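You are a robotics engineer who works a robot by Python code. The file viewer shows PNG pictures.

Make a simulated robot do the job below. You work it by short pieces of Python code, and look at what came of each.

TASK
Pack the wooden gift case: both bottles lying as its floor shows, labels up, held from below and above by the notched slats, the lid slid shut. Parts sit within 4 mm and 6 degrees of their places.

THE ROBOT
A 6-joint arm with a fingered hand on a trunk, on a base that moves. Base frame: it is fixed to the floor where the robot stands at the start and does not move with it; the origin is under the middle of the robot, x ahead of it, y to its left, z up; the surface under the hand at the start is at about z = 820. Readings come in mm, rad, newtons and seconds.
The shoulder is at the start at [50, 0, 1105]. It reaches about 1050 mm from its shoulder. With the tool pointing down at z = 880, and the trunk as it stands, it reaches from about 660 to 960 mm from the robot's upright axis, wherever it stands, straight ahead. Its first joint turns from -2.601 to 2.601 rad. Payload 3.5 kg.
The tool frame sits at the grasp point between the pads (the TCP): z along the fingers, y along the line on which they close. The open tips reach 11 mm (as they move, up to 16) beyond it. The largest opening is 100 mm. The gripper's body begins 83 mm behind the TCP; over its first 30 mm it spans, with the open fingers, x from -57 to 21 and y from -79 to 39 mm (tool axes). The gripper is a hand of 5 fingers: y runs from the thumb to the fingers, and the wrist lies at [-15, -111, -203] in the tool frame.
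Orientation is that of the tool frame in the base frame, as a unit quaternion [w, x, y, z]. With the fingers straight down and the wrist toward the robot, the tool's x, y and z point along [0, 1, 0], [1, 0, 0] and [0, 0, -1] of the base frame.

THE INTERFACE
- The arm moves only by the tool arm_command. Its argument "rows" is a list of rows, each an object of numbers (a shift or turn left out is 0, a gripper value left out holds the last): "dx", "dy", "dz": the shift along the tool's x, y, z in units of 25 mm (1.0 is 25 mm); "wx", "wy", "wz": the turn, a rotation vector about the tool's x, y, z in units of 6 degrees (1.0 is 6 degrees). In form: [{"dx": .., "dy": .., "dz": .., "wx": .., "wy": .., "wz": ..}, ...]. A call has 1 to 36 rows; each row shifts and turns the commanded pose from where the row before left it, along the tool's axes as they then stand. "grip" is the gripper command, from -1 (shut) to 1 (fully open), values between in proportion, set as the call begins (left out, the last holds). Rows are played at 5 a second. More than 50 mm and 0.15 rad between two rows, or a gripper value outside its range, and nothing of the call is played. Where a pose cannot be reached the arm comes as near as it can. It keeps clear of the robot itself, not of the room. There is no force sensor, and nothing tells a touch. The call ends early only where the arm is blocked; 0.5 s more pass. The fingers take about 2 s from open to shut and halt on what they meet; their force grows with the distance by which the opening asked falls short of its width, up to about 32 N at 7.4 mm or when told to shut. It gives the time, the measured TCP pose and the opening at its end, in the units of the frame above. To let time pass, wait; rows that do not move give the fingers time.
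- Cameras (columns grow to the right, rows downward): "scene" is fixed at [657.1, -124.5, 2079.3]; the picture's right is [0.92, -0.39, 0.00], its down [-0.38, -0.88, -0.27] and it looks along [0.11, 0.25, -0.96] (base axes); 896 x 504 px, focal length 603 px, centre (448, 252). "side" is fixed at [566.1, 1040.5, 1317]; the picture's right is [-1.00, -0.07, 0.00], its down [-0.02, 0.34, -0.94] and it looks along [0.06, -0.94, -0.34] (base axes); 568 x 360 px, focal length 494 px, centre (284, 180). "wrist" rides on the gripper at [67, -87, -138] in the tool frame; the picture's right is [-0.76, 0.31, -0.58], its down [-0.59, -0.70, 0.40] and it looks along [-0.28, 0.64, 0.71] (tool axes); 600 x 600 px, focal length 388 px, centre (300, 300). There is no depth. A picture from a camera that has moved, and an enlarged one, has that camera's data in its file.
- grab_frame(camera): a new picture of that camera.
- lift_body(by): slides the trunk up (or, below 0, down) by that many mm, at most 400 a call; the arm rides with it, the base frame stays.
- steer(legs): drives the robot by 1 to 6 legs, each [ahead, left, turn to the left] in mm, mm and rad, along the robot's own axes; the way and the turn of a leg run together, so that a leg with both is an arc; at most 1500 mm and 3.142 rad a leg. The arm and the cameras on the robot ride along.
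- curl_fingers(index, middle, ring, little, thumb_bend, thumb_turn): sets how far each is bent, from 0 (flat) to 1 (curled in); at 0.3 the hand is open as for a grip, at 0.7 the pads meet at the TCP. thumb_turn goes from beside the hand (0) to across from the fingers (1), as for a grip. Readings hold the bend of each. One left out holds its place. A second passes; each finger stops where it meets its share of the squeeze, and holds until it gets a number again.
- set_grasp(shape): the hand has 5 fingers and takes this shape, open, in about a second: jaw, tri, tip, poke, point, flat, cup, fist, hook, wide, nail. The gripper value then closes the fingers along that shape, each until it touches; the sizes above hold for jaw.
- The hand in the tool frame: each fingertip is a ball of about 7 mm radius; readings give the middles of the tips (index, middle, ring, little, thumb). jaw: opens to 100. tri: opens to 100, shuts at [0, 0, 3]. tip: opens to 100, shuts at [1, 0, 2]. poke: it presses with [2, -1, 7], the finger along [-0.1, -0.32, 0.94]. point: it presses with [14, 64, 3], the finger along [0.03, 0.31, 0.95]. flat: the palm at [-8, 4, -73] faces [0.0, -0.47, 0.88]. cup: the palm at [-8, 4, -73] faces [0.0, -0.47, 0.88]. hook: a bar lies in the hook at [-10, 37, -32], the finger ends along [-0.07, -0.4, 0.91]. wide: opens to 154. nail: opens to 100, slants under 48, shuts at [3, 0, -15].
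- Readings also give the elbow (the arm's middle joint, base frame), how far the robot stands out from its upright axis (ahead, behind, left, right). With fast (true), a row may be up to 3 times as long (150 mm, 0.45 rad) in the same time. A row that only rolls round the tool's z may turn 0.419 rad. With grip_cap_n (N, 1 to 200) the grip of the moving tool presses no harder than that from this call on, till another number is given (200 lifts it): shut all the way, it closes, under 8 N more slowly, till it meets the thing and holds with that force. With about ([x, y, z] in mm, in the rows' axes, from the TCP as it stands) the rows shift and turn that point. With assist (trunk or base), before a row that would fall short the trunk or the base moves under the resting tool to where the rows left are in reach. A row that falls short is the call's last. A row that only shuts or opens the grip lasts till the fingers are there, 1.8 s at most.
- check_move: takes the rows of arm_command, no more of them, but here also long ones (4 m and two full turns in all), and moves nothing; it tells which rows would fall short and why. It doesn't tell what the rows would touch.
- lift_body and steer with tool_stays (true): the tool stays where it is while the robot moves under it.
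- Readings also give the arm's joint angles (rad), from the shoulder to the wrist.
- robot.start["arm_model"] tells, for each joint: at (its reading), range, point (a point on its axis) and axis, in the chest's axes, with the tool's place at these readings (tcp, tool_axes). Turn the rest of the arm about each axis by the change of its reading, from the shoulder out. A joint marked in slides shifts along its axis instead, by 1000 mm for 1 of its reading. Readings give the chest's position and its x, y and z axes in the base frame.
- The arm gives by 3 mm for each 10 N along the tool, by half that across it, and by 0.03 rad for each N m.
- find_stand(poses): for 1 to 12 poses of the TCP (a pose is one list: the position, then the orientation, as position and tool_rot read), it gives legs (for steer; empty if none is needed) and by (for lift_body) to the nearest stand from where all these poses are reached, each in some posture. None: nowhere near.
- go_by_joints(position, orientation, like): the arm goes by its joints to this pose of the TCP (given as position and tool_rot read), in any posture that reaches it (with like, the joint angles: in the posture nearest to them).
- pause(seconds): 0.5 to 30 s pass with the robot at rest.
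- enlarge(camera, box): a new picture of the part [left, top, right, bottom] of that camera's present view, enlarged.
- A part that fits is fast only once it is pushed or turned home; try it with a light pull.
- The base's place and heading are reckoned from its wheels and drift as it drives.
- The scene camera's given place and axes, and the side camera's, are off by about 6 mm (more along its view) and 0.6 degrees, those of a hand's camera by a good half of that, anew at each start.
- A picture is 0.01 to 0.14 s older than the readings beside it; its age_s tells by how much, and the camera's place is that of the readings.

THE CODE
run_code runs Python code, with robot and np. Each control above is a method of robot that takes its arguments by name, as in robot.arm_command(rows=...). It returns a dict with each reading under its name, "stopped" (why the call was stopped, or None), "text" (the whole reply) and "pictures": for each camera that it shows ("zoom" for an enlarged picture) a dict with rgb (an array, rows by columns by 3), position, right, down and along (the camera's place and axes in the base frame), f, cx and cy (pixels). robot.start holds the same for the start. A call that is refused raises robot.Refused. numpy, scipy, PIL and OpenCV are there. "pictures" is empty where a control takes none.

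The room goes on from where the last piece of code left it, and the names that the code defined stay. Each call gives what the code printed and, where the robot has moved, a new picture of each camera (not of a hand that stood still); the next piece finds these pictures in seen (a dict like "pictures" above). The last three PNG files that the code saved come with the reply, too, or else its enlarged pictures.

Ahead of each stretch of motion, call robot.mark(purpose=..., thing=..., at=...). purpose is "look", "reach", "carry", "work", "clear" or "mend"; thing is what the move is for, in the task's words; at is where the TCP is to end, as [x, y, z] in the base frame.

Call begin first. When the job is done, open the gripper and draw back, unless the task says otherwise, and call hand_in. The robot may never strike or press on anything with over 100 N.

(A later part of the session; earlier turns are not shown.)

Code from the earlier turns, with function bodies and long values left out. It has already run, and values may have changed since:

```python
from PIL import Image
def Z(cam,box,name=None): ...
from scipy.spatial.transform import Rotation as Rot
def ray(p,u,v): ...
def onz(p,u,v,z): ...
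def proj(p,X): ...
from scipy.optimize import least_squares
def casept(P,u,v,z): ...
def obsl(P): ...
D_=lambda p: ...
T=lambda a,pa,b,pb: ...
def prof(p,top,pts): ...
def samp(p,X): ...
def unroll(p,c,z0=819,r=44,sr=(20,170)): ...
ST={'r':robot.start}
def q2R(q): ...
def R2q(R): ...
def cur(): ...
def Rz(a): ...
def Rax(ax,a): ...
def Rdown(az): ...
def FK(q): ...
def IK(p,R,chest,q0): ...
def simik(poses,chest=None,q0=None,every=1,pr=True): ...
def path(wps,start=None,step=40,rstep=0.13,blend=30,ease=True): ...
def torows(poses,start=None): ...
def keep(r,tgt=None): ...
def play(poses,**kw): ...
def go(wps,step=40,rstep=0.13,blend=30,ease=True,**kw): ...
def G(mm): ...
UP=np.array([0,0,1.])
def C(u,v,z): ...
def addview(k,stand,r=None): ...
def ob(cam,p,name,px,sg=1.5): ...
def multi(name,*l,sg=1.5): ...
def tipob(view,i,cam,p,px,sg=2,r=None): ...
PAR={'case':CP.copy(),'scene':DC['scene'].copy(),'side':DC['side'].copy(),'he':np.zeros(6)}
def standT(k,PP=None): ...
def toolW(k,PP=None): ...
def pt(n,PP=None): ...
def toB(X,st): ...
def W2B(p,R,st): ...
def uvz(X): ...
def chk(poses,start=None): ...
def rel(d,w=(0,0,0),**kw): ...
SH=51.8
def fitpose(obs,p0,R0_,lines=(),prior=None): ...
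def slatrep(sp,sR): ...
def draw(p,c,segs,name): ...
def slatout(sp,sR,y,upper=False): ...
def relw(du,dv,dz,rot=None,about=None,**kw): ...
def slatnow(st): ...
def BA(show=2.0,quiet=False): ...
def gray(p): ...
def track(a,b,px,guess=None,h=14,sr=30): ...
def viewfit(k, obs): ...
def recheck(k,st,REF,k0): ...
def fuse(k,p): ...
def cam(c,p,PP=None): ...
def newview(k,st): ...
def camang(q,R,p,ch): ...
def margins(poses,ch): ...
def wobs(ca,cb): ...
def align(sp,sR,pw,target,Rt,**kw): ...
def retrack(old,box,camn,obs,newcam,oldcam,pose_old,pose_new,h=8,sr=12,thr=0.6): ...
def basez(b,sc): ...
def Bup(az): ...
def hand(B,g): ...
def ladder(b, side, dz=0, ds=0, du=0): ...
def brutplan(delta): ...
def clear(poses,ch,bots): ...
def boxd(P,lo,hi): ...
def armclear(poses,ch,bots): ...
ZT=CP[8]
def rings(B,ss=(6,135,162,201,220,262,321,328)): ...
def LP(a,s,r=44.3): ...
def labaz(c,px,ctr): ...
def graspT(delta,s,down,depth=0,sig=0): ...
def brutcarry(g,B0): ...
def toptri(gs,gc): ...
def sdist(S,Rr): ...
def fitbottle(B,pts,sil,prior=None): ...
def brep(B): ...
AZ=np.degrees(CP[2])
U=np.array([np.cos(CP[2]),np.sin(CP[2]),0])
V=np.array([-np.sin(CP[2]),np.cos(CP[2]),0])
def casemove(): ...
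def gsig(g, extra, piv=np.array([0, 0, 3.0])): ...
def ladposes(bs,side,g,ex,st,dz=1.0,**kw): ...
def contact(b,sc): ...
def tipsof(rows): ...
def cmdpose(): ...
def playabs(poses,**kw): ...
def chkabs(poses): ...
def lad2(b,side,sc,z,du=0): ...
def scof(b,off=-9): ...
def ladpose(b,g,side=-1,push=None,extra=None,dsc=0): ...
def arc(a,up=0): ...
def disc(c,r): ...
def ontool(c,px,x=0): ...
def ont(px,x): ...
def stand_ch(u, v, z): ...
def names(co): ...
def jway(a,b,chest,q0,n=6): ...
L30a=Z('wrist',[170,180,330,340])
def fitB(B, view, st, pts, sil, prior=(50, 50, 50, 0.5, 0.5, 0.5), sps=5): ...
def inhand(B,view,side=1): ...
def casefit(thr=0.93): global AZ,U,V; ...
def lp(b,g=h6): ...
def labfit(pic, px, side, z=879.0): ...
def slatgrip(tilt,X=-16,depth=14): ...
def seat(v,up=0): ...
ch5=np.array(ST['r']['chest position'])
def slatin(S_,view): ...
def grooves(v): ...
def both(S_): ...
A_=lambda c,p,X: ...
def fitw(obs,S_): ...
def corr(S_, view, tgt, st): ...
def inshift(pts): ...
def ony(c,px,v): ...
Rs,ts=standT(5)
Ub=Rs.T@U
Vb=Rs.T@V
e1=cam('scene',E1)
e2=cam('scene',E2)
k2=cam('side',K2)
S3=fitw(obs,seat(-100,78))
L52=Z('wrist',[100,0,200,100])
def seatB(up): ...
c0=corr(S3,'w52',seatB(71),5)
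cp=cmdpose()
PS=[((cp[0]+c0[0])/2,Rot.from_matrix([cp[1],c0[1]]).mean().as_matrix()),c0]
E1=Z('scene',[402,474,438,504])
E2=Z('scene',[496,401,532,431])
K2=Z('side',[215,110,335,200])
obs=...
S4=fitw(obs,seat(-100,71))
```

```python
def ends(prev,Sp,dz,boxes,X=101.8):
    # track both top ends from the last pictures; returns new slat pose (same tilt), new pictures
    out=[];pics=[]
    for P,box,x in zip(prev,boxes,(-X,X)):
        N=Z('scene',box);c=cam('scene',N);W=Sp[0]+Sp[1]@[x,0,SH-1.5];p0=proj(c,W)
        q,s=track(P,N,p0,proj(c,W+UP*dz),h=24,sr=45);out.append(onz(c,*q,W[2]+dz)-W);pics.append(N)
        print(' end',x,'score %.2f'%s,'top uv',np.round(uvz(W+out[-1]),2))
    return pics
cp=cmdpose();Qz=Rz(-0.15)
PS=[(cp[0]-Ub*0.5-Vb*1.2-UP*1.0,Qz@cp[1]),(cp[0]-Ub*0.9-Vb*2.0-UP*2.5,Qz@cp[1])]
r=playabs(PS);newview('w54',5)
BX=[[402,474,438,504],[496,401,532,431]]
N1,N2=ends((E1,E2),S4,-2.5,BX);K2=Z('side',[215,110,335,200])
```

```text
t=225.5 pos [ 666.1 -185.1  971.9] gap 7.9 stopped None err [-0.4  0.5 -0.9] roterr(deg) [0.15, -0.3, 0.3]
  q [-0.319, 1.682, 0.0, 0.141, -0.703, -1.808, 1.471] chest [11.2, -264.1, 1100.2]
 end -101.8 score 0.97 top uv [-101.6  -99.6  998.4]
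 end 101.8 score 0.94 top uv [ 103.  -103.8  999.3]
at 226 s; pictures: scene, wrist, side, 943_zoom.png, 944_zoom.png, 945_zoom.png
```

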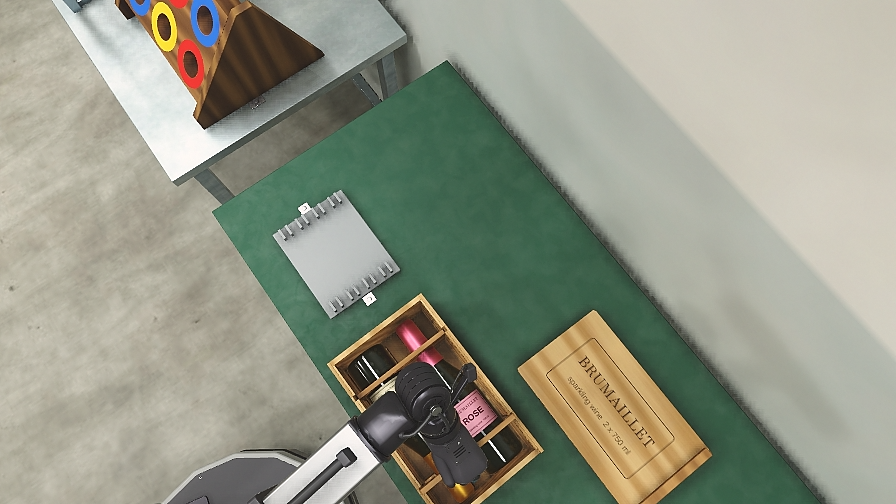

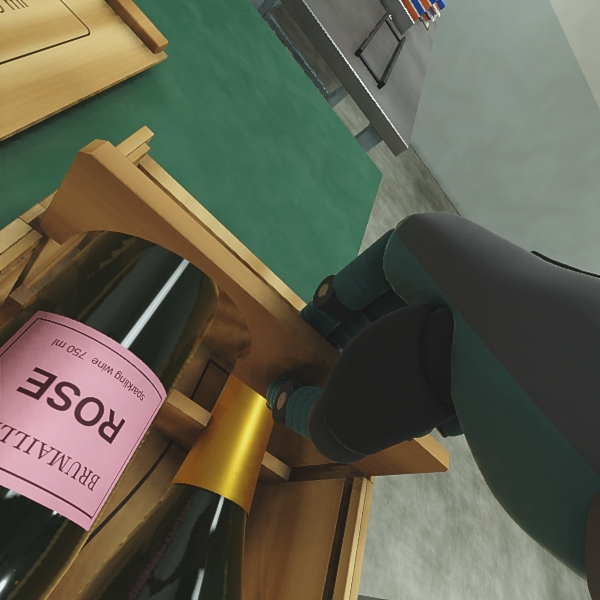

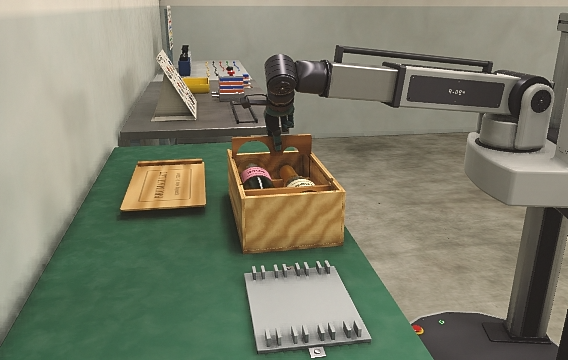

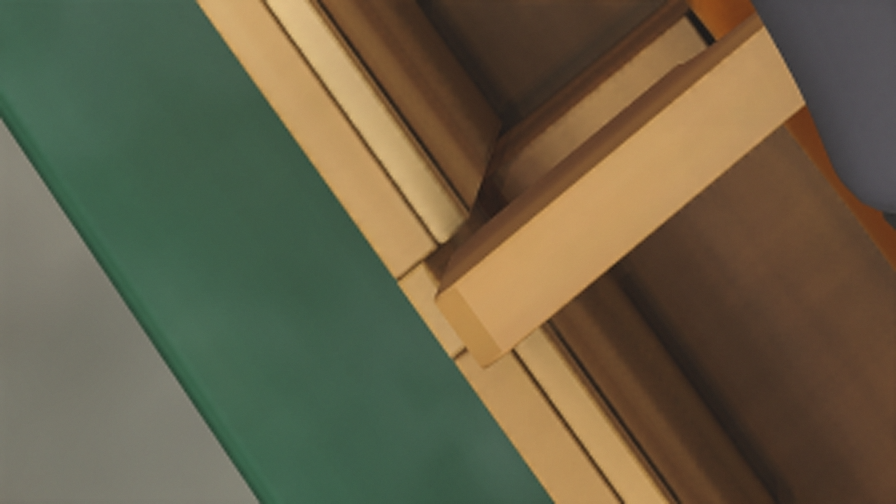

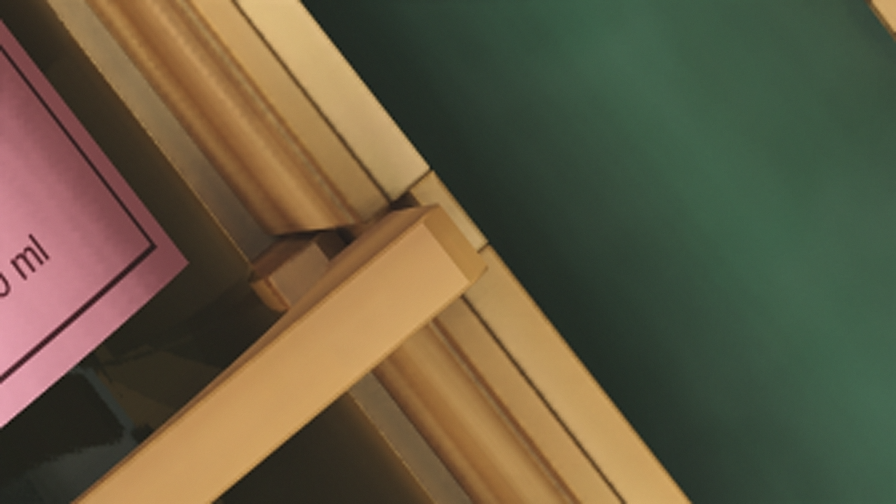

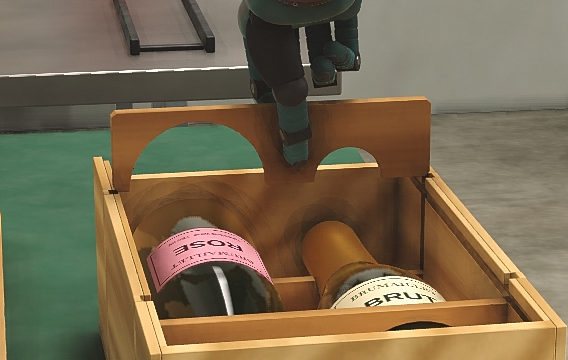

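```python
def fitB2(a,b,s,up):
    X1=[(-103.3,4.1,48.8),(-103.3,-4.1,48.8),(-100.3,4.1,SH),(-100.3,-4.1,SH)];X2=[(103.3,4.1,48.8),(103.3,-4.1,48.8),(100.3,4.1,SH),(100.3,-4.1,SH),(103.3,4.1,3)]
    X3=[(103.3,4.1,48.8),(103.3,4.1,3),(-103.3,4.1,48.8),(-103.3,4.1,3),(4.75,4.1,0),(-26.75,4.1,0),(-71.75,4.1,0)]
    obs=[A_(c,p,X) for c,P,XX in((e1,a,X1),(e2,b,X2),(k2,s,X3)) for p,X in zip(P,XX) if p]
    S_=fitw(obs,seat(-100,up));slatrep(*S_);return S_
S5=fitB2([(436,298),(484,368),(455,288),(502,357)],[(437,206),(487,267),(420,221),(470,283),(398,210)],[(110,116),(113,188),(431,102),(429,171),(265,184),(314,182),(382,178)],69);slatin(S5,'w54')
```

```text
res mm [ 0.   0.5 -0.1 -0.   0.3 -0.2  0.3 -0.5  0.4 -0.3  0.2 -0.2  0.3 -0.   0.1 -0.   0.  -0.1  0.8  0.7  0.2 -0.7  0.   0.8  0.2  0.1  0.9 -0.2  0.2
 -0.4  0.1 -0. ]
 end -103.3 bottom uvz [-102.96, -100.72, 947.69] top [-103.11, -100.58, 999.49]
 end 103.3 bottom uvz [103.64, -99.85, 948.27] top [103.49, -99.71, 1000.07]
tcp in slat [-13.5  -0.6  23.6] lean(deg about length) -0.2 pitch 0.2
at 226 s; pictures: none, as the robot has not moved
```

```python
cp=cmdpose();c0=(cp[0]-Ub*0.25+Vb*0.15,Rz(-0.15)@cp[1])
Wref=robot.grab_frame(camera='wrist')['pictures']['wrist']
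PS=[(c0[0]-UP*h,c0[1]) for h in (1.5,4,7,10,13,16)]
r=playabs(PS);newview('w55',5);inshift([(97,150),(444,464)])
E1=Z('scene',BX[0]);E2=Z('scene',BX[1]);K2=Z('side',[215,110,335,200])
```

```text
t=227.1 pos [ 665.8 -184.8  955.8] gap 7.9 stopped None err [-0.3  0.8 -0.7] roterr(deg) [-0.12, -0.23, -0.11]
  q [-0.319, 1.655, 0.0, 0.141, -0.7, -1.792, 1.496] chest [11.3, -264.1, 1100.2]
in-hand shift [([-0.4, 0.4], 0.99), ([-0.2, 0.1], 1.0)]
at 227 s; pictures: scene, wrist, side, 957_zoom.png, 958_zoom.png, 959_zoom.png
```

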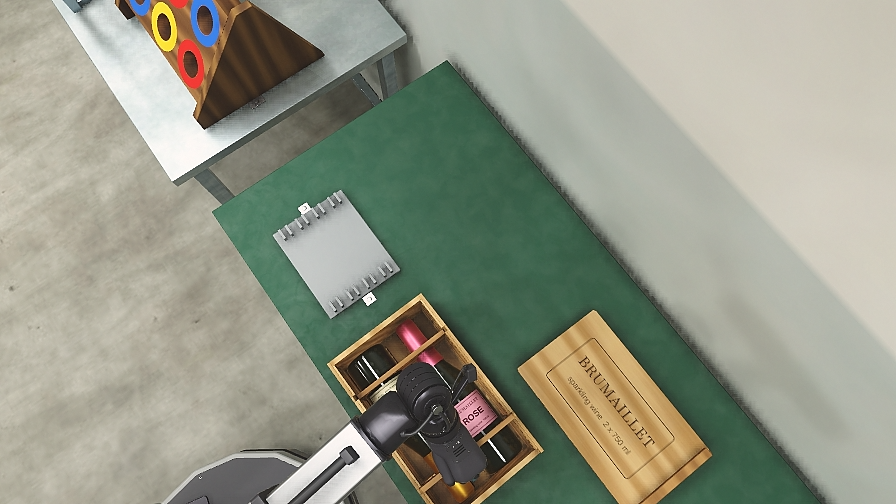

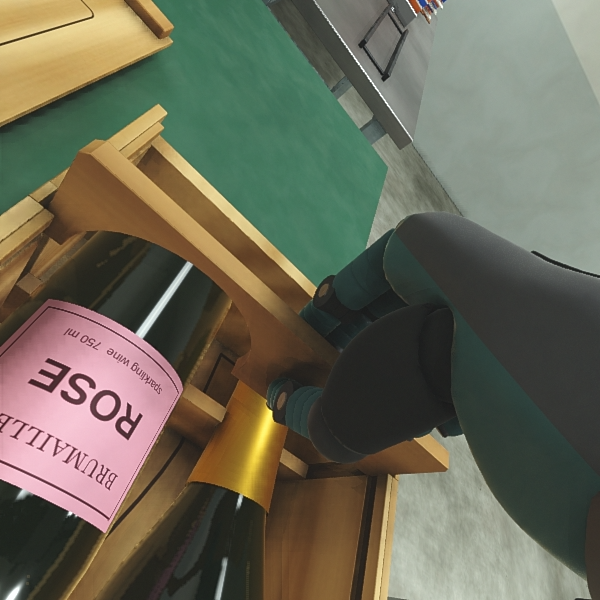

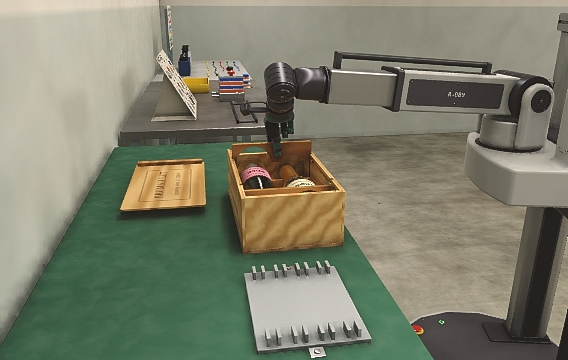

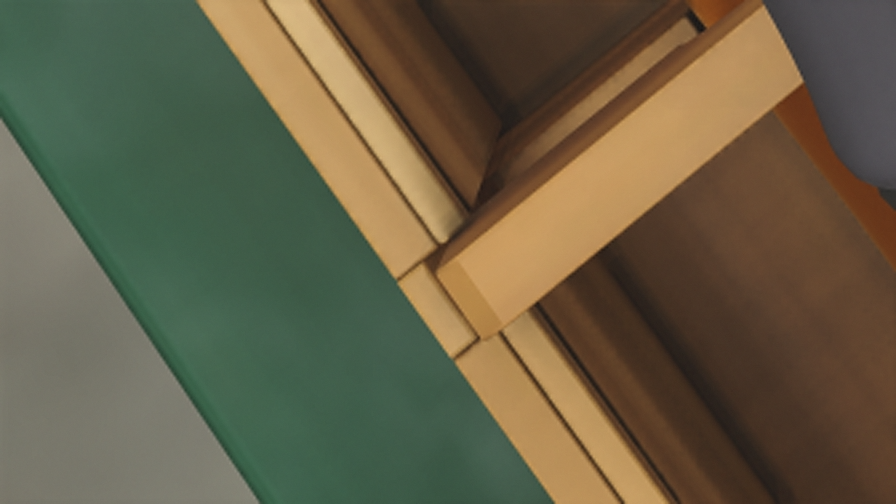

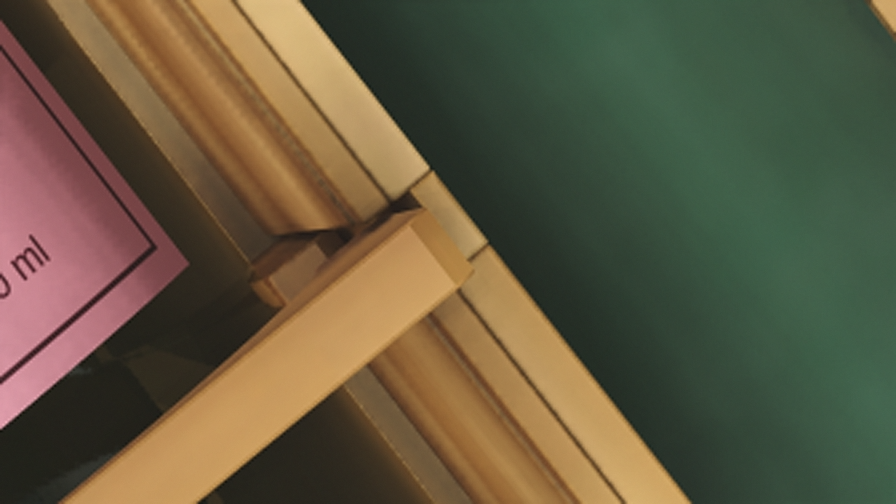

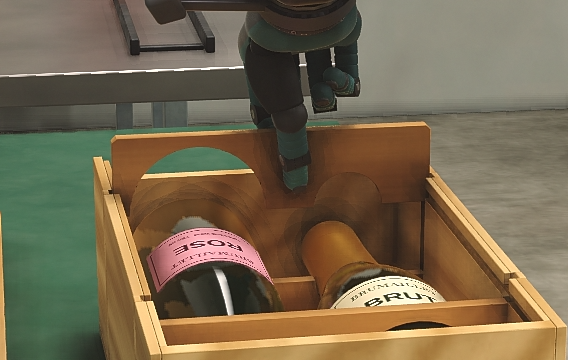

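```python
def inshift(pts):
    Wn=robot.grab_frame(camera='wrist')['pictures']['wrist'];o=[]
    for p in pts:
        q,s=track(Wref,Wn,p,h=7,sr=25);o.append((np.round(q-p,1).tolist(),round(s,2)))
    print('in-hand shift',o);return max(np.hypot(*a) for a,b in o)
r=playabs([(c0[0]-UP*h,c0[1]) for h in (18,22,26,30)]);m=inshift([(97,150),(444,464)])
if m<7:
    r=playabs([(c0[0]-UP*h,c0[1]) for h in (33,39,46,53,60,65,68,69.3)]);print(r['fingertips'])
newview('w56',5)
E1=Z('scene',BX[0]);E2=Z('scene',BX[1]);K2=Z('side',[215,130,335,206])
```

```text
t=228.3 pos [ 666.7 -186.3  943. ] gap 8.0 stopped None err [ 0.6 -0.7  0.5] roterr(deg) [-0.12, -0.23, -0.11]
  q [-0.321, 1.634, 0.0, 0.14, -0.696, -1.777, 1.511] chest [11.5, -264.1, 1100.2]
in-hand shift [([-4.8, 2.2], 0.99), ([1.8, -1.1], 0.99)]
t=230.2 pos [ 665.8 -187.1  905.4] gap 8.0 stopped None err [-0.3 -1.5  2.2] roterr(deg) [-0.12, -0.23, -0.11]
  q [-0.319, 1.573, 0.0, 0.14, -0.689, -1.728, 1.55] chest [11.0, -264.1, 1100.3]
[[8.5, 9.2, 1.8], [-8.1, 8.3, 3.2], [-23.2, -21.0, -53.4], [-32.6, -16.6, -62.8], [-0.5, -10.1, 2.8]]
at 230 s; pictures: scene, wrist, side, 971_zoom.png, 972_zoom.png, 973_zoom.png
```

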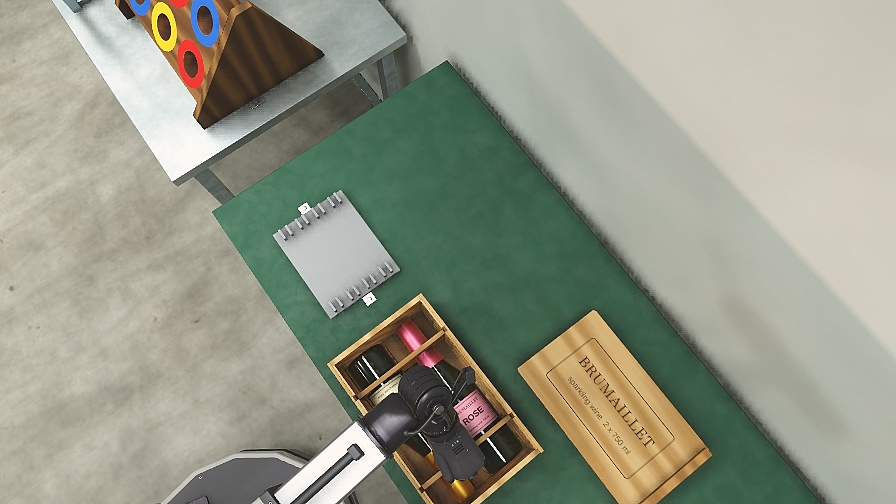

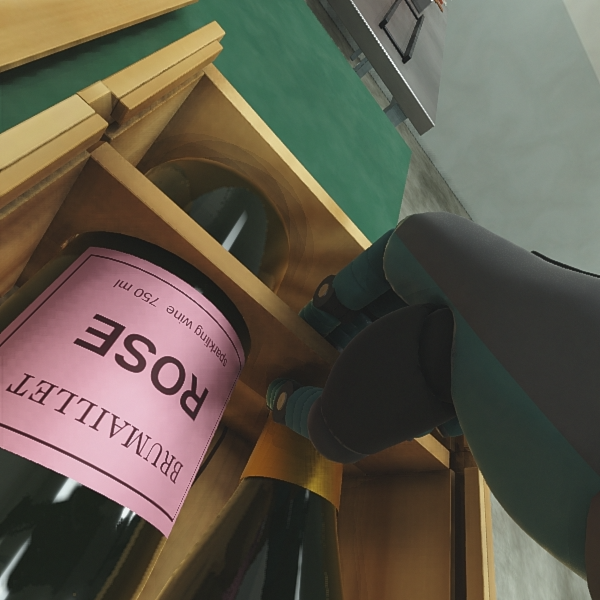

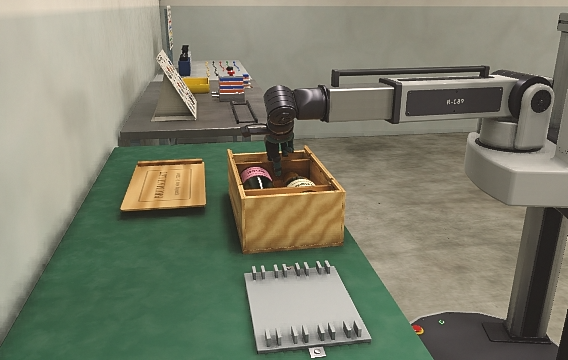

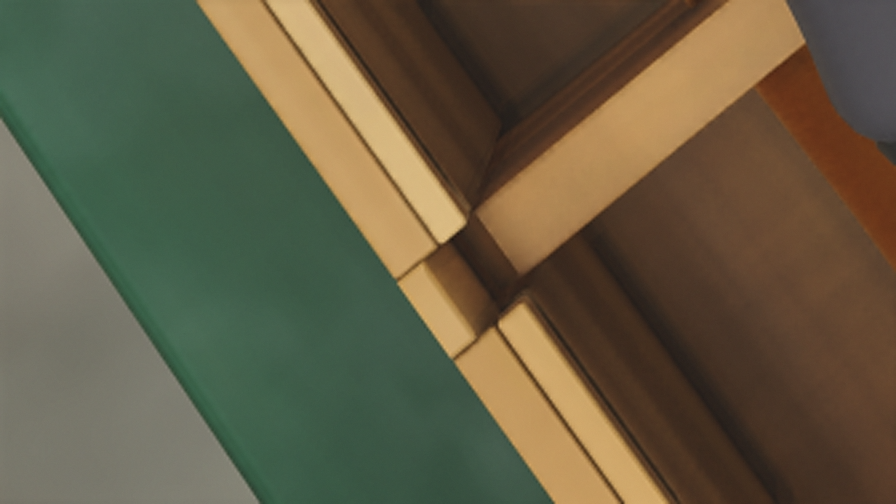

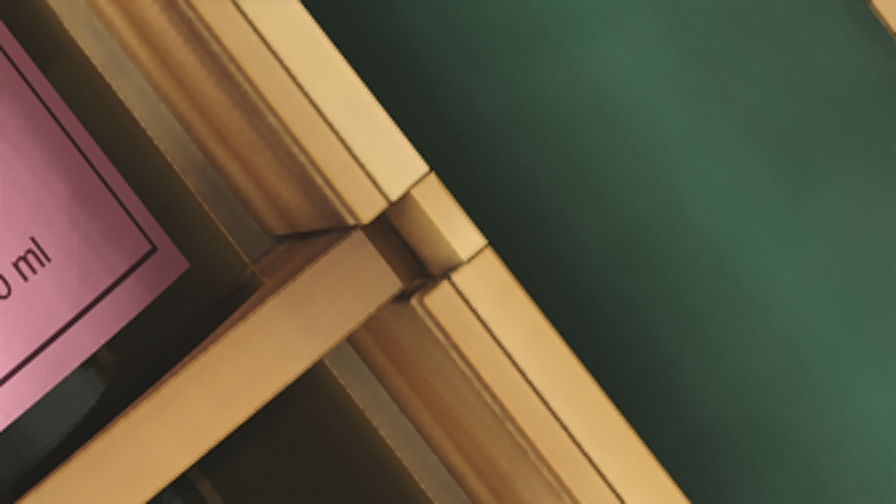

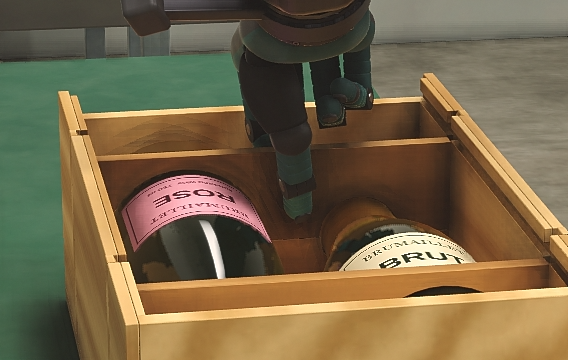

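```python
Q1=Z('wrist',[50,70,170,190]);Q2=Z('wrist',[400,400,520,520]);Q3=Z('wrist',[160,0,260,100])
```

```text
at 230 s; pictures: 975_zoom.png, 976_zoom.png, 977_zoom.png
```

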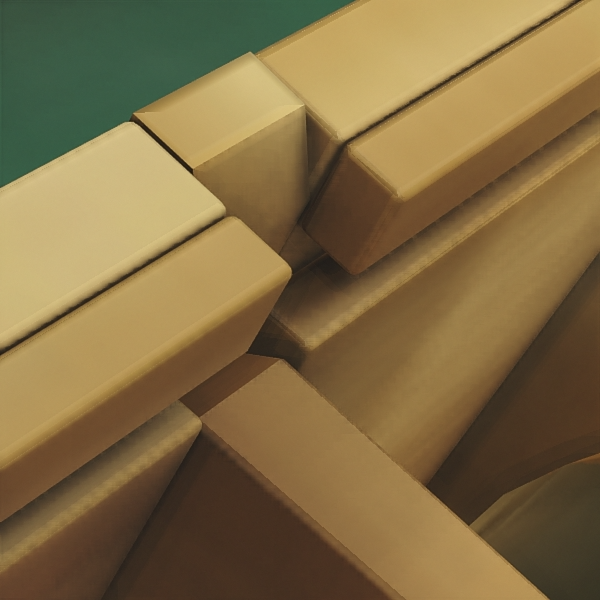

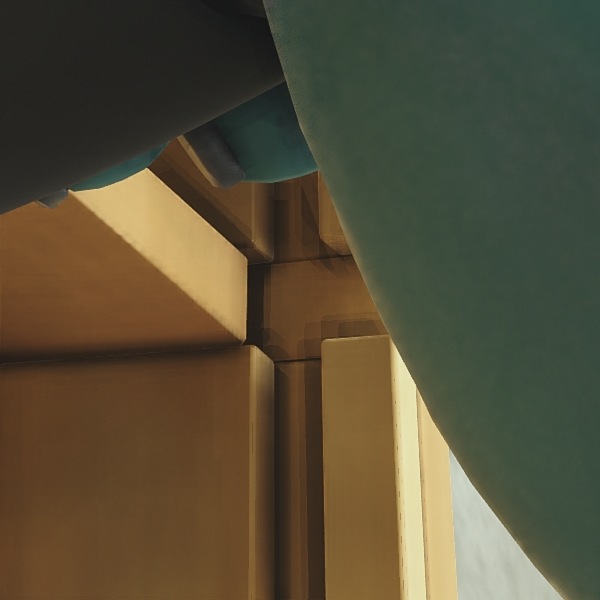

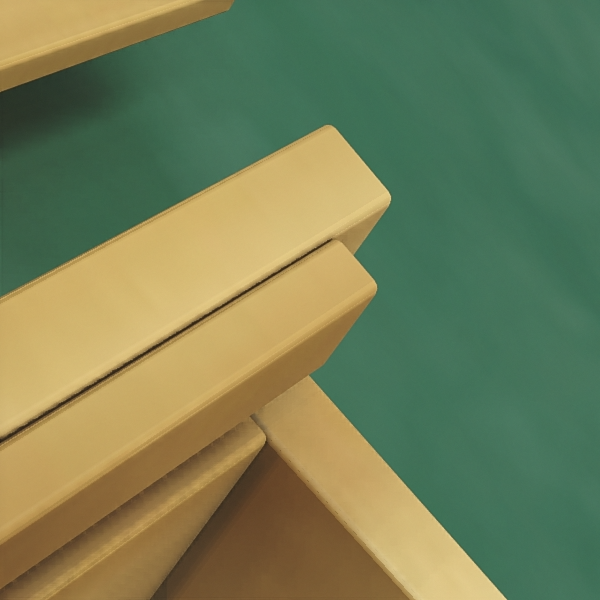

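```python
def onu(c,px,u):
    o,d=ray(c,*px);t=(u-uvz(o)[0])/(d@U);return np.round(uvz(o+d*t),1)
q1=cam('w56',Q1);q2=cam('w56',Q2);q3=cam('w56',Q3)
print('check',[uvz(onz(q1,*p,946.9)) for p in [(133,118),(255,52),(226,214),(290,268),(400,200)]],[uvz(onz(q3,*p,946.9)) for p in [(331,124),(391,197),(335,239),(377,289)]])
viewfit('w56',[(Q1,np.array([133,118.]),C(109.65,-94.8,946.9)),(Q1,np.array([255,52.]),C(109.65,-105.2,946.9)),(Q3,np.array([331,123.]),C(109.65,-182.1,946.9)),(Q2,np.array([417,385.]),C(-104.1,-94.8,946.9))][:3])
q1=cam('w56',Q1);q2=cam('w56',Q2);q3=cam('w56',Q3)
print('top pts',[uvz(onz(q1,*p,946.9)) for p in [(226,214),(290,268),(400,200)]],[uvz(onz(q3,*p,946.9)) for p in [(391,197),(335,239),(377,289)]])
u0=uvz(onz(q1,290,268,946.9))[0]
print('rail bottom',onu(q1,(248,352),u0),onu(q1,(355,275),u0),'liner top',onu(q1,(201,421),u0),onu(q1,(304,353),u0))
u0=uvz(onz(q3,377,289,946.9))[0]
print('end: rail bottom',onu(q3,(322,366),u0),'liner end',onu(q3,(267,437),u0),'end wall outer top',onu(q3,(309,375),u0+3))
print('-u side',onu(q2,(392,336),-99.7),onu(q2,(323,339),-99.7),onu(q2,(250,346),-99.7))
LA=Z('scene',[510,300,640,400]);LB=Z('scene',[630,420,730,504]);LS=Z('side',[112,150,215,222])
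```

```text
check [array([108.5, -97.7, 946.9]), array([ 108.6, -108.3,  946.9]), array([102.6, -97.1, 946.9]), array([ 98.9, -97.4, 946.9]), array([  98.7, -107.8,  946.9])] [array([ 108.5, -185.3,  946.9]), array([ 102.9, -185.2,  946.9]), array([ 102.5, -175. ,  946.9]), array([  98.7, -174.9,  946.9])]
view res [-0.2 -0.8 -0.   0.9  0.2 -0.1] corr [ 0.8  2.2 -0.6] [-0.19, 0.08, -0.04]
top pts [array([103.8, -94.2, 946.9]), array([100.1, -94.5, 946.9]), array([  99.9, -104.8,  946.9])] [array([ 104.1, -181.8,  946.9]), array([ 103.7, -171.7,  946.9]), array([ 100. , -171.6,  946.9])]
rail bottom [100.1 -95.7 938.7] [ 100.1 -105.9  939.2] liner top [100.1 -94.7 932.9] [ 100.1 -105.5  931.9]
end: rail bottom [ 100.  -172.2  939.7] liner end [ 100.  -171.4  933.3] end wall outer top [ 103.  -190.7  928.1]
-u side [-99.7 -94.7 946.7] [-99.7 -94.9 940. ] [-99.7 -94.8 932.5]
at 230 s; pictures: 978_zoom.png, 979_zoom.png, 980_zoom.png
```

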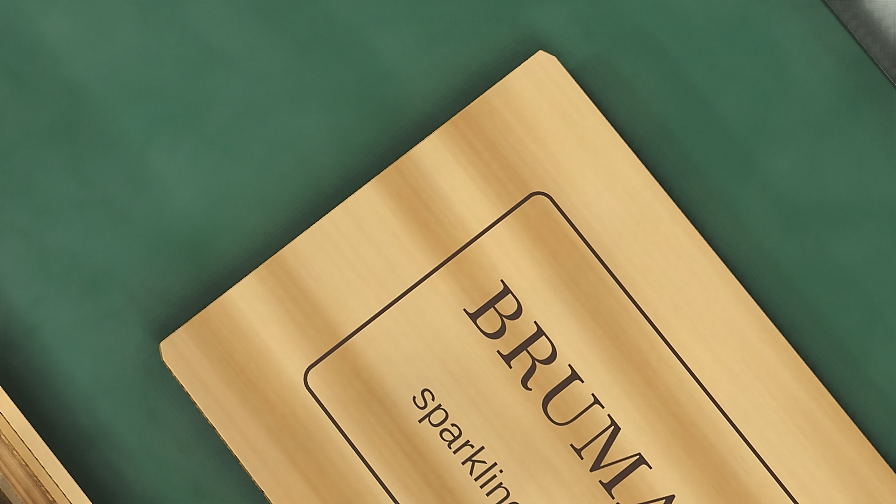

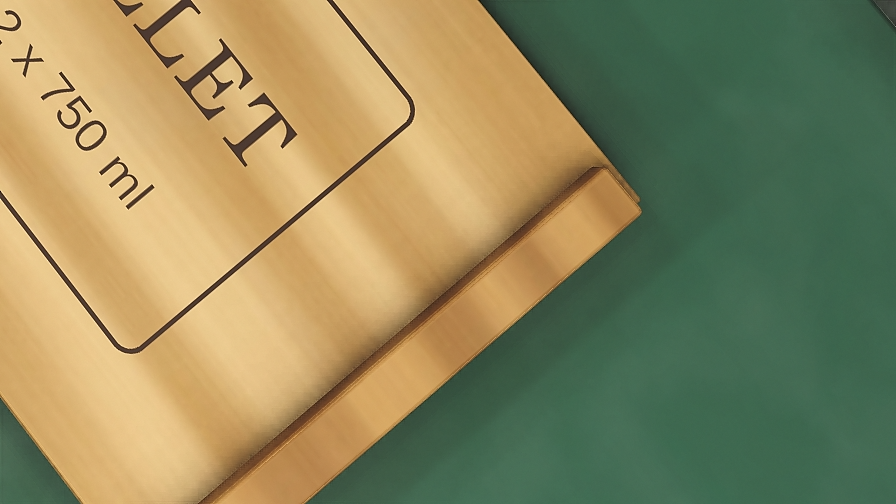

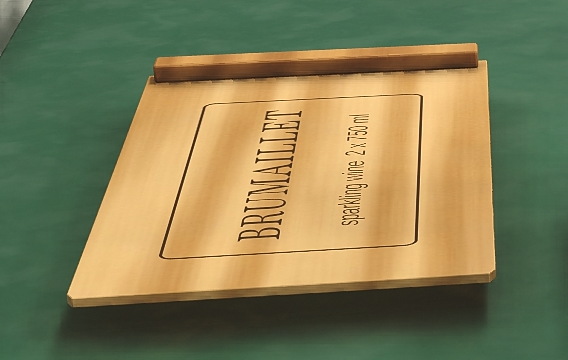

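```python
def lidpts(P):
    W,L,t,c,hb,wb,zb,ob=P   # frame: origin at the middle of the trailing edge, on the top face; y toward the leading edge
    return dict(lp=(W/2-c,L,0),lps=(W/2,L-c,0),lm=(-W/2+c,L,0),lms=(-W/2,L-c,0),lpb=(W/2-c,L,-t),lmb=(-W/2+c,L,-t),tp=(W/2,0,0),tm=(-W/2,0,0),tmb=(-W/2,0,-t),
      bpi=(hb,ob+wb,zb),bpo=(hb,ob,zb),bmi=(-hb,ob+wb,zb),bmo=(-hb,ob,zb),bpi0=(hb,ob+wb,0),bmi0=(-hb,ob+wb,0),bmo0=(-hb,ob,0))
LO_=[('scene',LA,dict(lp=(541,50),lps=(555,56),lm=(161,344),lms=(162,359))),('scene',LB,dict(bpi=(607,168),bpo=(641,211),tp=(640,200))),
('side',LS,dict(lp=(73,299),lps=(67,294),lm=(490,275),lms=(495,270),lpb=(73,307),lmb=(490,283),tm=(486,61),tp=(149,75),bpi=(155,66),bmi=(478,52),bpi0=(155,82),bmi0=(478,68),bpo=(157,57),bmo=(476,43))),
('w52',L52,dict(bmi=(338,355),bmo=(395,330),bmi0=(315,402),bmo0=(367,378),tm=(391,407),tmb=(380,430))),
('w30',L30a,dict(bmi=(153,461),bmo=(186,496),bpi=(463,122),bpo=(489,154),tm=(163,507)))]
def f(x):
    R=Rz(x[3])@Rax([1,0,0],x[12]);D=lidpts(x[4:12]);PP=dict(PAR);PP['nw52']=np.r_[x[13:16],0,0,0];PP['nw30']=np.r_[x[16:19],0,0,0];r=[]
    for n,p,d in LO_:
        c=cam(n,p,PP)
        for k,px in d.items():
            W=x[:3]+R@np.array(D[k]);r+=list((proj(c,W)-px)*np.linalg.norm(W-c['position'])/c['f'])
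    return np.r_[r,x[13:19]/4]
s=least_squares(f,np.r_[1020,-400,845,14,207,355,6,4,98,16,11,0,0,np.zeros(6)],loss='soft_l1',f_scale=.5);print(s.fun);print('pose',s.x[:4],'tilt',s.x[12],'W L t c hb wb zb ob',s.x[4:12],'view corr',s.x[13:])
LIDP=s.x[4:12].copy();LID0=(s.x[:3].copy(),Rz(s.x[3]));print(uvz(LID0[0]),s.x[3]-AZ)
# the table and the wall
Sf=robot.grab_frame(camera='scene')['pictures']['scene'];cs=cam('scene',Sf)
print([uvz(onz(cs,*p,ZT)) for p in [(447,61),(620,265),(815,495),(213,211),(405,500)]])
Wf=robot.grab_frame(camera='wrist')['pictures']['wrist'];cw=cam('w56',Wf);print('table corner',uvz(onz(cw,410,150,ZT)),uvz(onz(cw,305,0,ZT)))
```

```text
[ 0.4  1.1 -0.7 -0.8  0.6  0.4 -0.3 -0.9 -0.  -0.2  0.6  0.1  0.6 -0.7  0.1 -0.5  0.   0.8 -0.6 -0.8  0.3  0.3  0.7  0.2 -0.4 -0.1  0.7 -1.   0.2
 -0.1 -0.4  0.1 -0.6 -0.3  0.6  0.4 -0.  -0.1  0.2  0.6  0.5  0.4  0.3  0.  -0.  -0.1 -0.7  0.4 -0.1 -0.1  0.4  0.1 -0.1 -0.2  0.4  0.2 -0.2 -0.1
  1.  -0.3 -0.2  0.2 -0.9 -0.  -0.1  0.2 -0.2 -0.3  0.5  0. ]
pose [1015.8 -405.1  848.    13.2] tilt -0.22617160253083482 W L t c hb wb zb ob [206.1 352.6   5.    3.4  97.3  16.7  10.6  -0.2] view corr [-0.4  0.6 -1.  -1.3  2.1  0.2]
[ 272.4 -397.9  848. ] -1.3237282868393994
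[array([512.1, 617.9, 821.3]), array([499.2,  -8.6, 821.3]), array([ 487.2, -587.8,  821.3]), array([-129.7,  635.8,  821.3]), array([-151.2, -102. ,  821.3])]
table corner [-155.6 -702.2  821.3] [ 128.3 -717.4  821.3]
at 230 s; pictures: none, as the robot has not moved
```

```python
LW,LL,LT=LIDP[:3];BW,BH=LIDP[5],LIDP[6]
def lidgrip(tilt,hz=6.9):
    # thumb on the batten's inner face, fingers lower on the outer face
    t=np.radians(tilt);x=np.array([1,0,0.]);y=np.array([0,-np.cos(t),-np.sin(t)]);R=np.array([x,y,np.cross(x,y)]).T
    th=np.array([0,BW+5.5,hz])          # thumb tip centre when shut
    return th-R@[0,-15.2,3.0],R
gL=lidgrip(16)
def lidat(v,z=937.8,u=0): return C(u,v-LL,z),Rz(AZ)   # v: leading edge
for nm,P in [('thumb',(0,-15.2,3)),('index',(8.5,13.6,3)),('mid',(-8.5,13.6,4))]: print(nm,gL[0]+gL[1]@np.array(P))
ps=[hand(LID0,gL),hand((LID0[0]+UP*110,LID0[1]),gL),hand(lidat(-200,945),gL),hand(lidat(0),gL),hand(lidat(172),gL)]
for u in (-510,-525):
    for v in (-260,-300,-340): print(u,v,margins(ps,stand_ch(u,v,1100)).round(0).tolist())
print(stand_ch(-520,-300,1100)-(ch5+ts))
```

```text
thumb [ 0.  22.2  6.9]
index [ 8.5 -5.5 -1. ]
mid [-8.5 -5.2 -2. ]
-510 -260 [[773.0, 87.0, 141.0, -2.0], [778.0, 95.0, 133.0, 7.0], [553.0, 89.0, 128.0, 8.0], [501.0, 96.0, 132.0, 8.0], [518.0, 103.0, 129.0, 8.0]]
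-510 -300 [[770.0, 88.0, 141.0, -2.0], [775.0, 96.0, 133.0, 7.0], [537.0, 90.0, 129.0, 8.0], [500.0, 98.0, 132.0, 8.0], [530.0, 104.0, 128.0, 7.0]]
-510 -340 [[769.0, 89.0, 141.0, -2.0], [774.0, 97.0, 133.0, 7.0], [524.0, 92.0, 130.0, 8.0], [502.0, 99.0, 131.0, 8.0], [545.0, 105.0, 126.0, 7.0]]
-525 -260 [[788.0, 87.0, 141.0, -2.0], [793.0, 94.0, 133.0, 6.0], [567.0, 89.0, 128.0, 8.0], [516.0, 96.0, 132.0, 8.0], [533.0, 102.0, 129.0, 7.0]]
-525 -300 [[785.0, 88.0, 141.0, -2.0], [790.0, 95.0, 133.0, 6.0], [551.0, 90.0, 129.0, 8.0], [515.0, 97.0, 132.0, 8.0], [544.0, 104.0, 128.0, 7.0]]
-525 -340 [[784.0, 89.0, 141.0, -2.0], [789.0, 97.0, 133.0, 7.0], [538.0, 92.0, 130.0, 8.0], [517.0, 99.0, 132.0, 8.0], [559.0, 105.0, 127.0, 7.0]]
[ 162.2 -245.6   -0.5]
at 230 s; pictures: none, as the robot has not moved
```

```python
cp=cmdpose()
P1=[(cp[0]+UP*1,cp[1]),(cp[0]+UP*2,cp[1])]+path([(cp[0]+UP*75,cp[1])],start=(cp[0]+UP*2,cp[1]),step=26)
robot.mark(purpose='clear',thing='second upper slat',at=[float(x) for x in P1[-1][0]])
r=playabs(P1,grip=G(24))
K4=Z('scene',[320,285,555,504]);Image.fromarray(np.array(K4['rgb']).astype('uint8')).save('c.png')
pL=hand(LID0,gL);robot.mark(purpose='reach',thing='lid',at=[float(x) for x in pL[0]])
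r=keep(robot.steer(legs=[[161,-247,0]]));PAR['st6']=PAR['st5'].copy();ch6=np.array(ST['r']['chest position'])
cp=cmdpose();pk=W2B(*pL,6)
PS=path([(pk[0]+UP*75-U*25,pk[1]),(pk[0]+UP*28,pk[1])],start=cp,step=40)
if chkabs(PS):
    r=playabs(PS,grip=G(31));print(r['fingertips'])
    newview('w57',6);casefit()
    Wz=Z('wrist',[100,150,450,500]);LS=Z('side',[135,115,215,180]);LB=Z('scene',[630,420,730,504])
    pw,Rw=toolW('w57');ft=np.array(r['fingertips'])
    def lidout(Lp):
        W,L,t,c,hb,wb,zb,ob=LIDP;T=lambda P:[Lp[0]+Lp[1]@np.array(p,float) for p in P]
        return [T([(-W/2,0,z),(W/2,0,z),(W/2,L-c,z),(W/2-c,L,z),(-W/2+c,L,z),(-W/2,L-c,z),(-W/2,0,z)]) for z in(0,-t)]+[T([(-hb,0,z),(hb,0,z),(hb,wb,z),(-hb,wb,z),(-hb,0,z)]) for z in(0,zb)]
    Wf=robot.grab_frame(camera='wrist')['pictures']['wrist'];draw(Wf,cam('w57',Wf),lidout(LID0),'a.png')
    Image.fromarray(np.array(LS['rgb']).astype('uint8')).save('b.png')
```

```text
t=231.9 pos [ 666.3 -184.8  977.8] gap 24.9 stopped None err [-0.1  1.5 -0.5] roterr(deg) [-0.14, -0.23, -0.11]
  q [-0.321, 1.693, 0.0, 0.143, -0.705, -1.822, 1.473] chest [11.2, -264.1, 1100.2]
t=234.0 pos [ 827.  -428.9  979.8] gap 24.8 stopped None
  q [-0.321, 1.693, 0.0, 0.143, -0.705, -1.822, 1.473] chest [172.0, -508.7, 1100.3]
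check: every row is in reach
fingertips at the last pose, as now bent (base frame): [[1028.0, -409.0, 872.0], [1012.0, -413.0, 872.0], [992.0, -396.0, 925.0], [984.0, -400.0, 932.0], [1012.0, -375.0, 884.0]]
t=236.2 pos [1016.6 -393.1  879.4] gap 31.4 stopped None err [ 0.3  1.1 -2.2] roterr(deg) [0.09, 0.07, 0.2]
  q [-0.199, 1.578, 0.0, 0.304, -0.363, -1.566, 1.541] chest [172.5, -508.9, 1100.3]
[[8.4, 22.8, 3.4], [-8.2, 22.4, 4.1], [-24.3, -15.5, -40.1], [-32.5, -16.5, -49.2], [0.7, -24.0, 2.3]]
case shift u,v -0.8 4.3 turn 0.09 deg, n=5 res 0.07
at 236 s; pictures: scene, wrist, side, c.png, a.png, b.png
```

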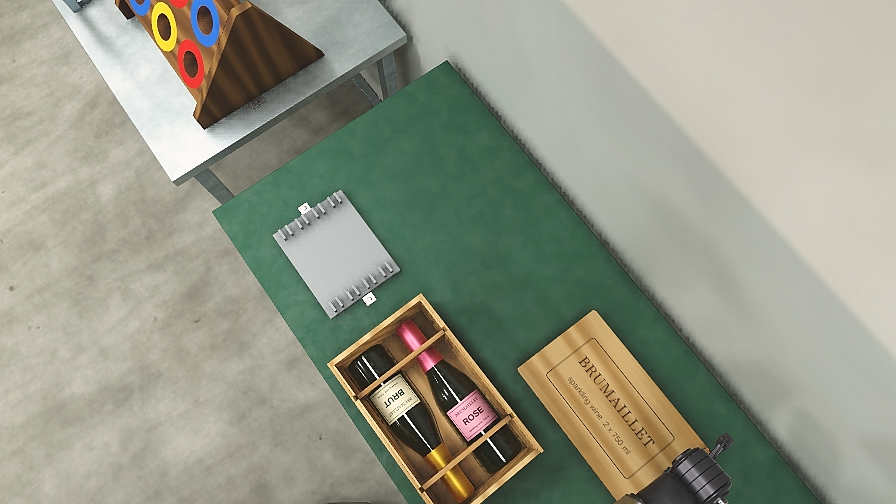

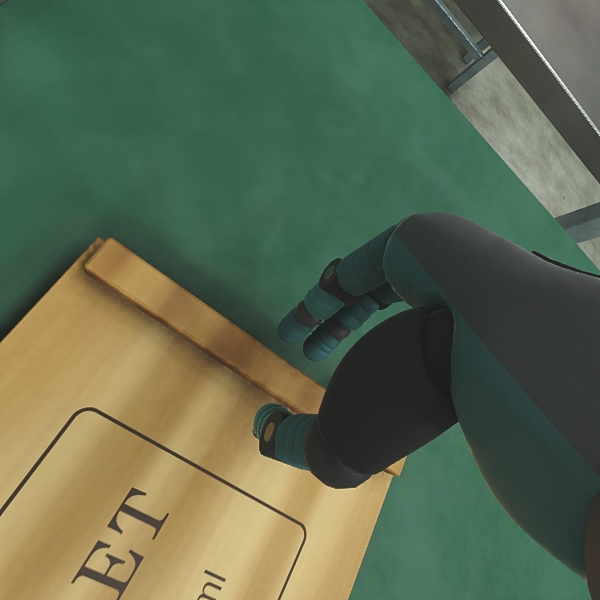

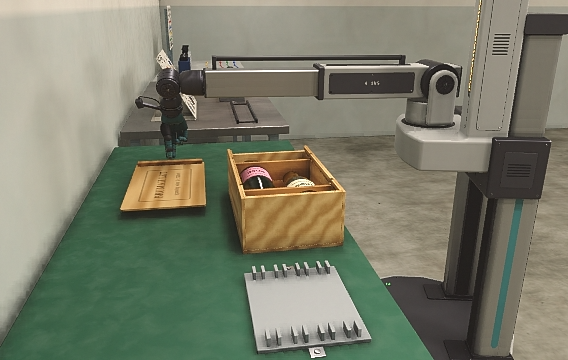

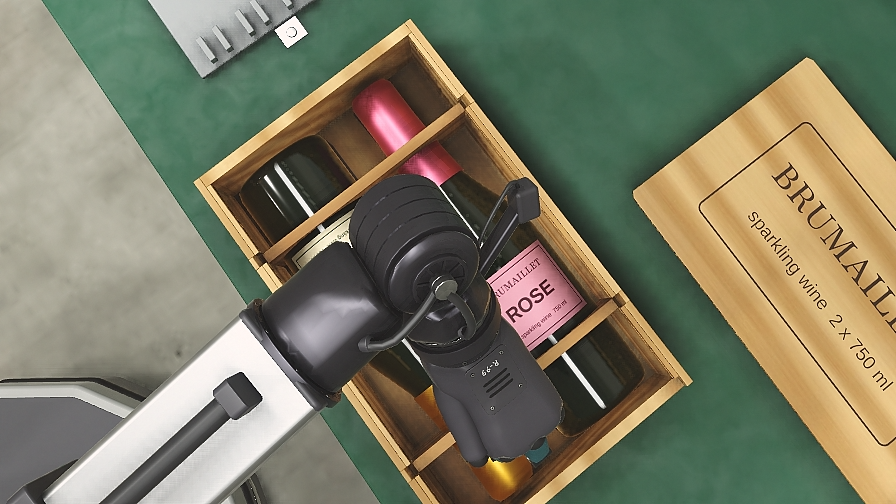

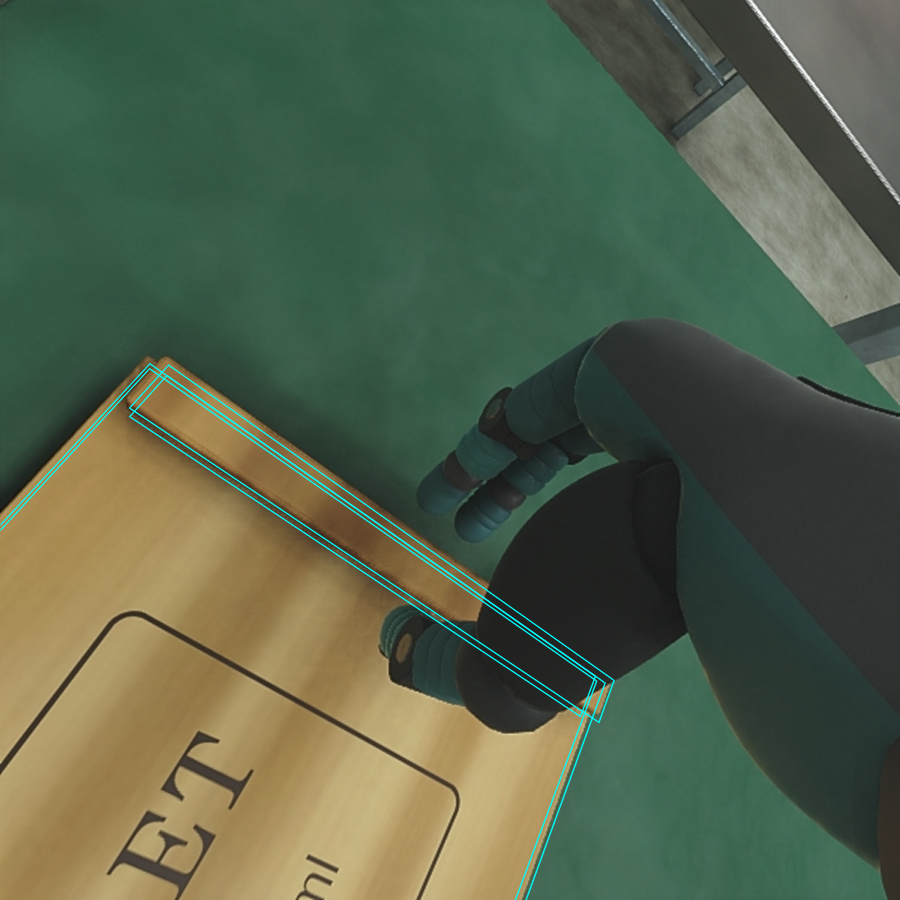

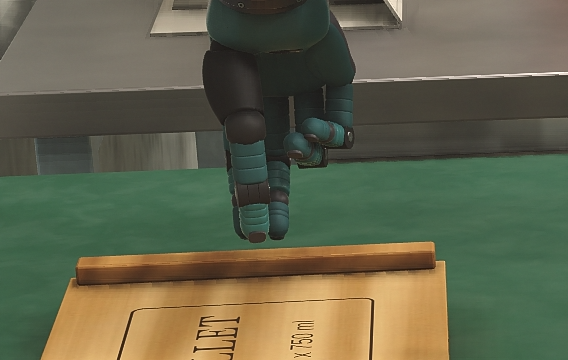

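```python
Wa=Z('wrist',[60,215,140,295]);Wb=Z('wrist',[50,390,200,540]);Wc=Z('wrist',[280,430,420,570])
```

```text
at 236 s; pictures: 1012_zoom.png, 1013_zoom.png, 1014_zoom.png
```

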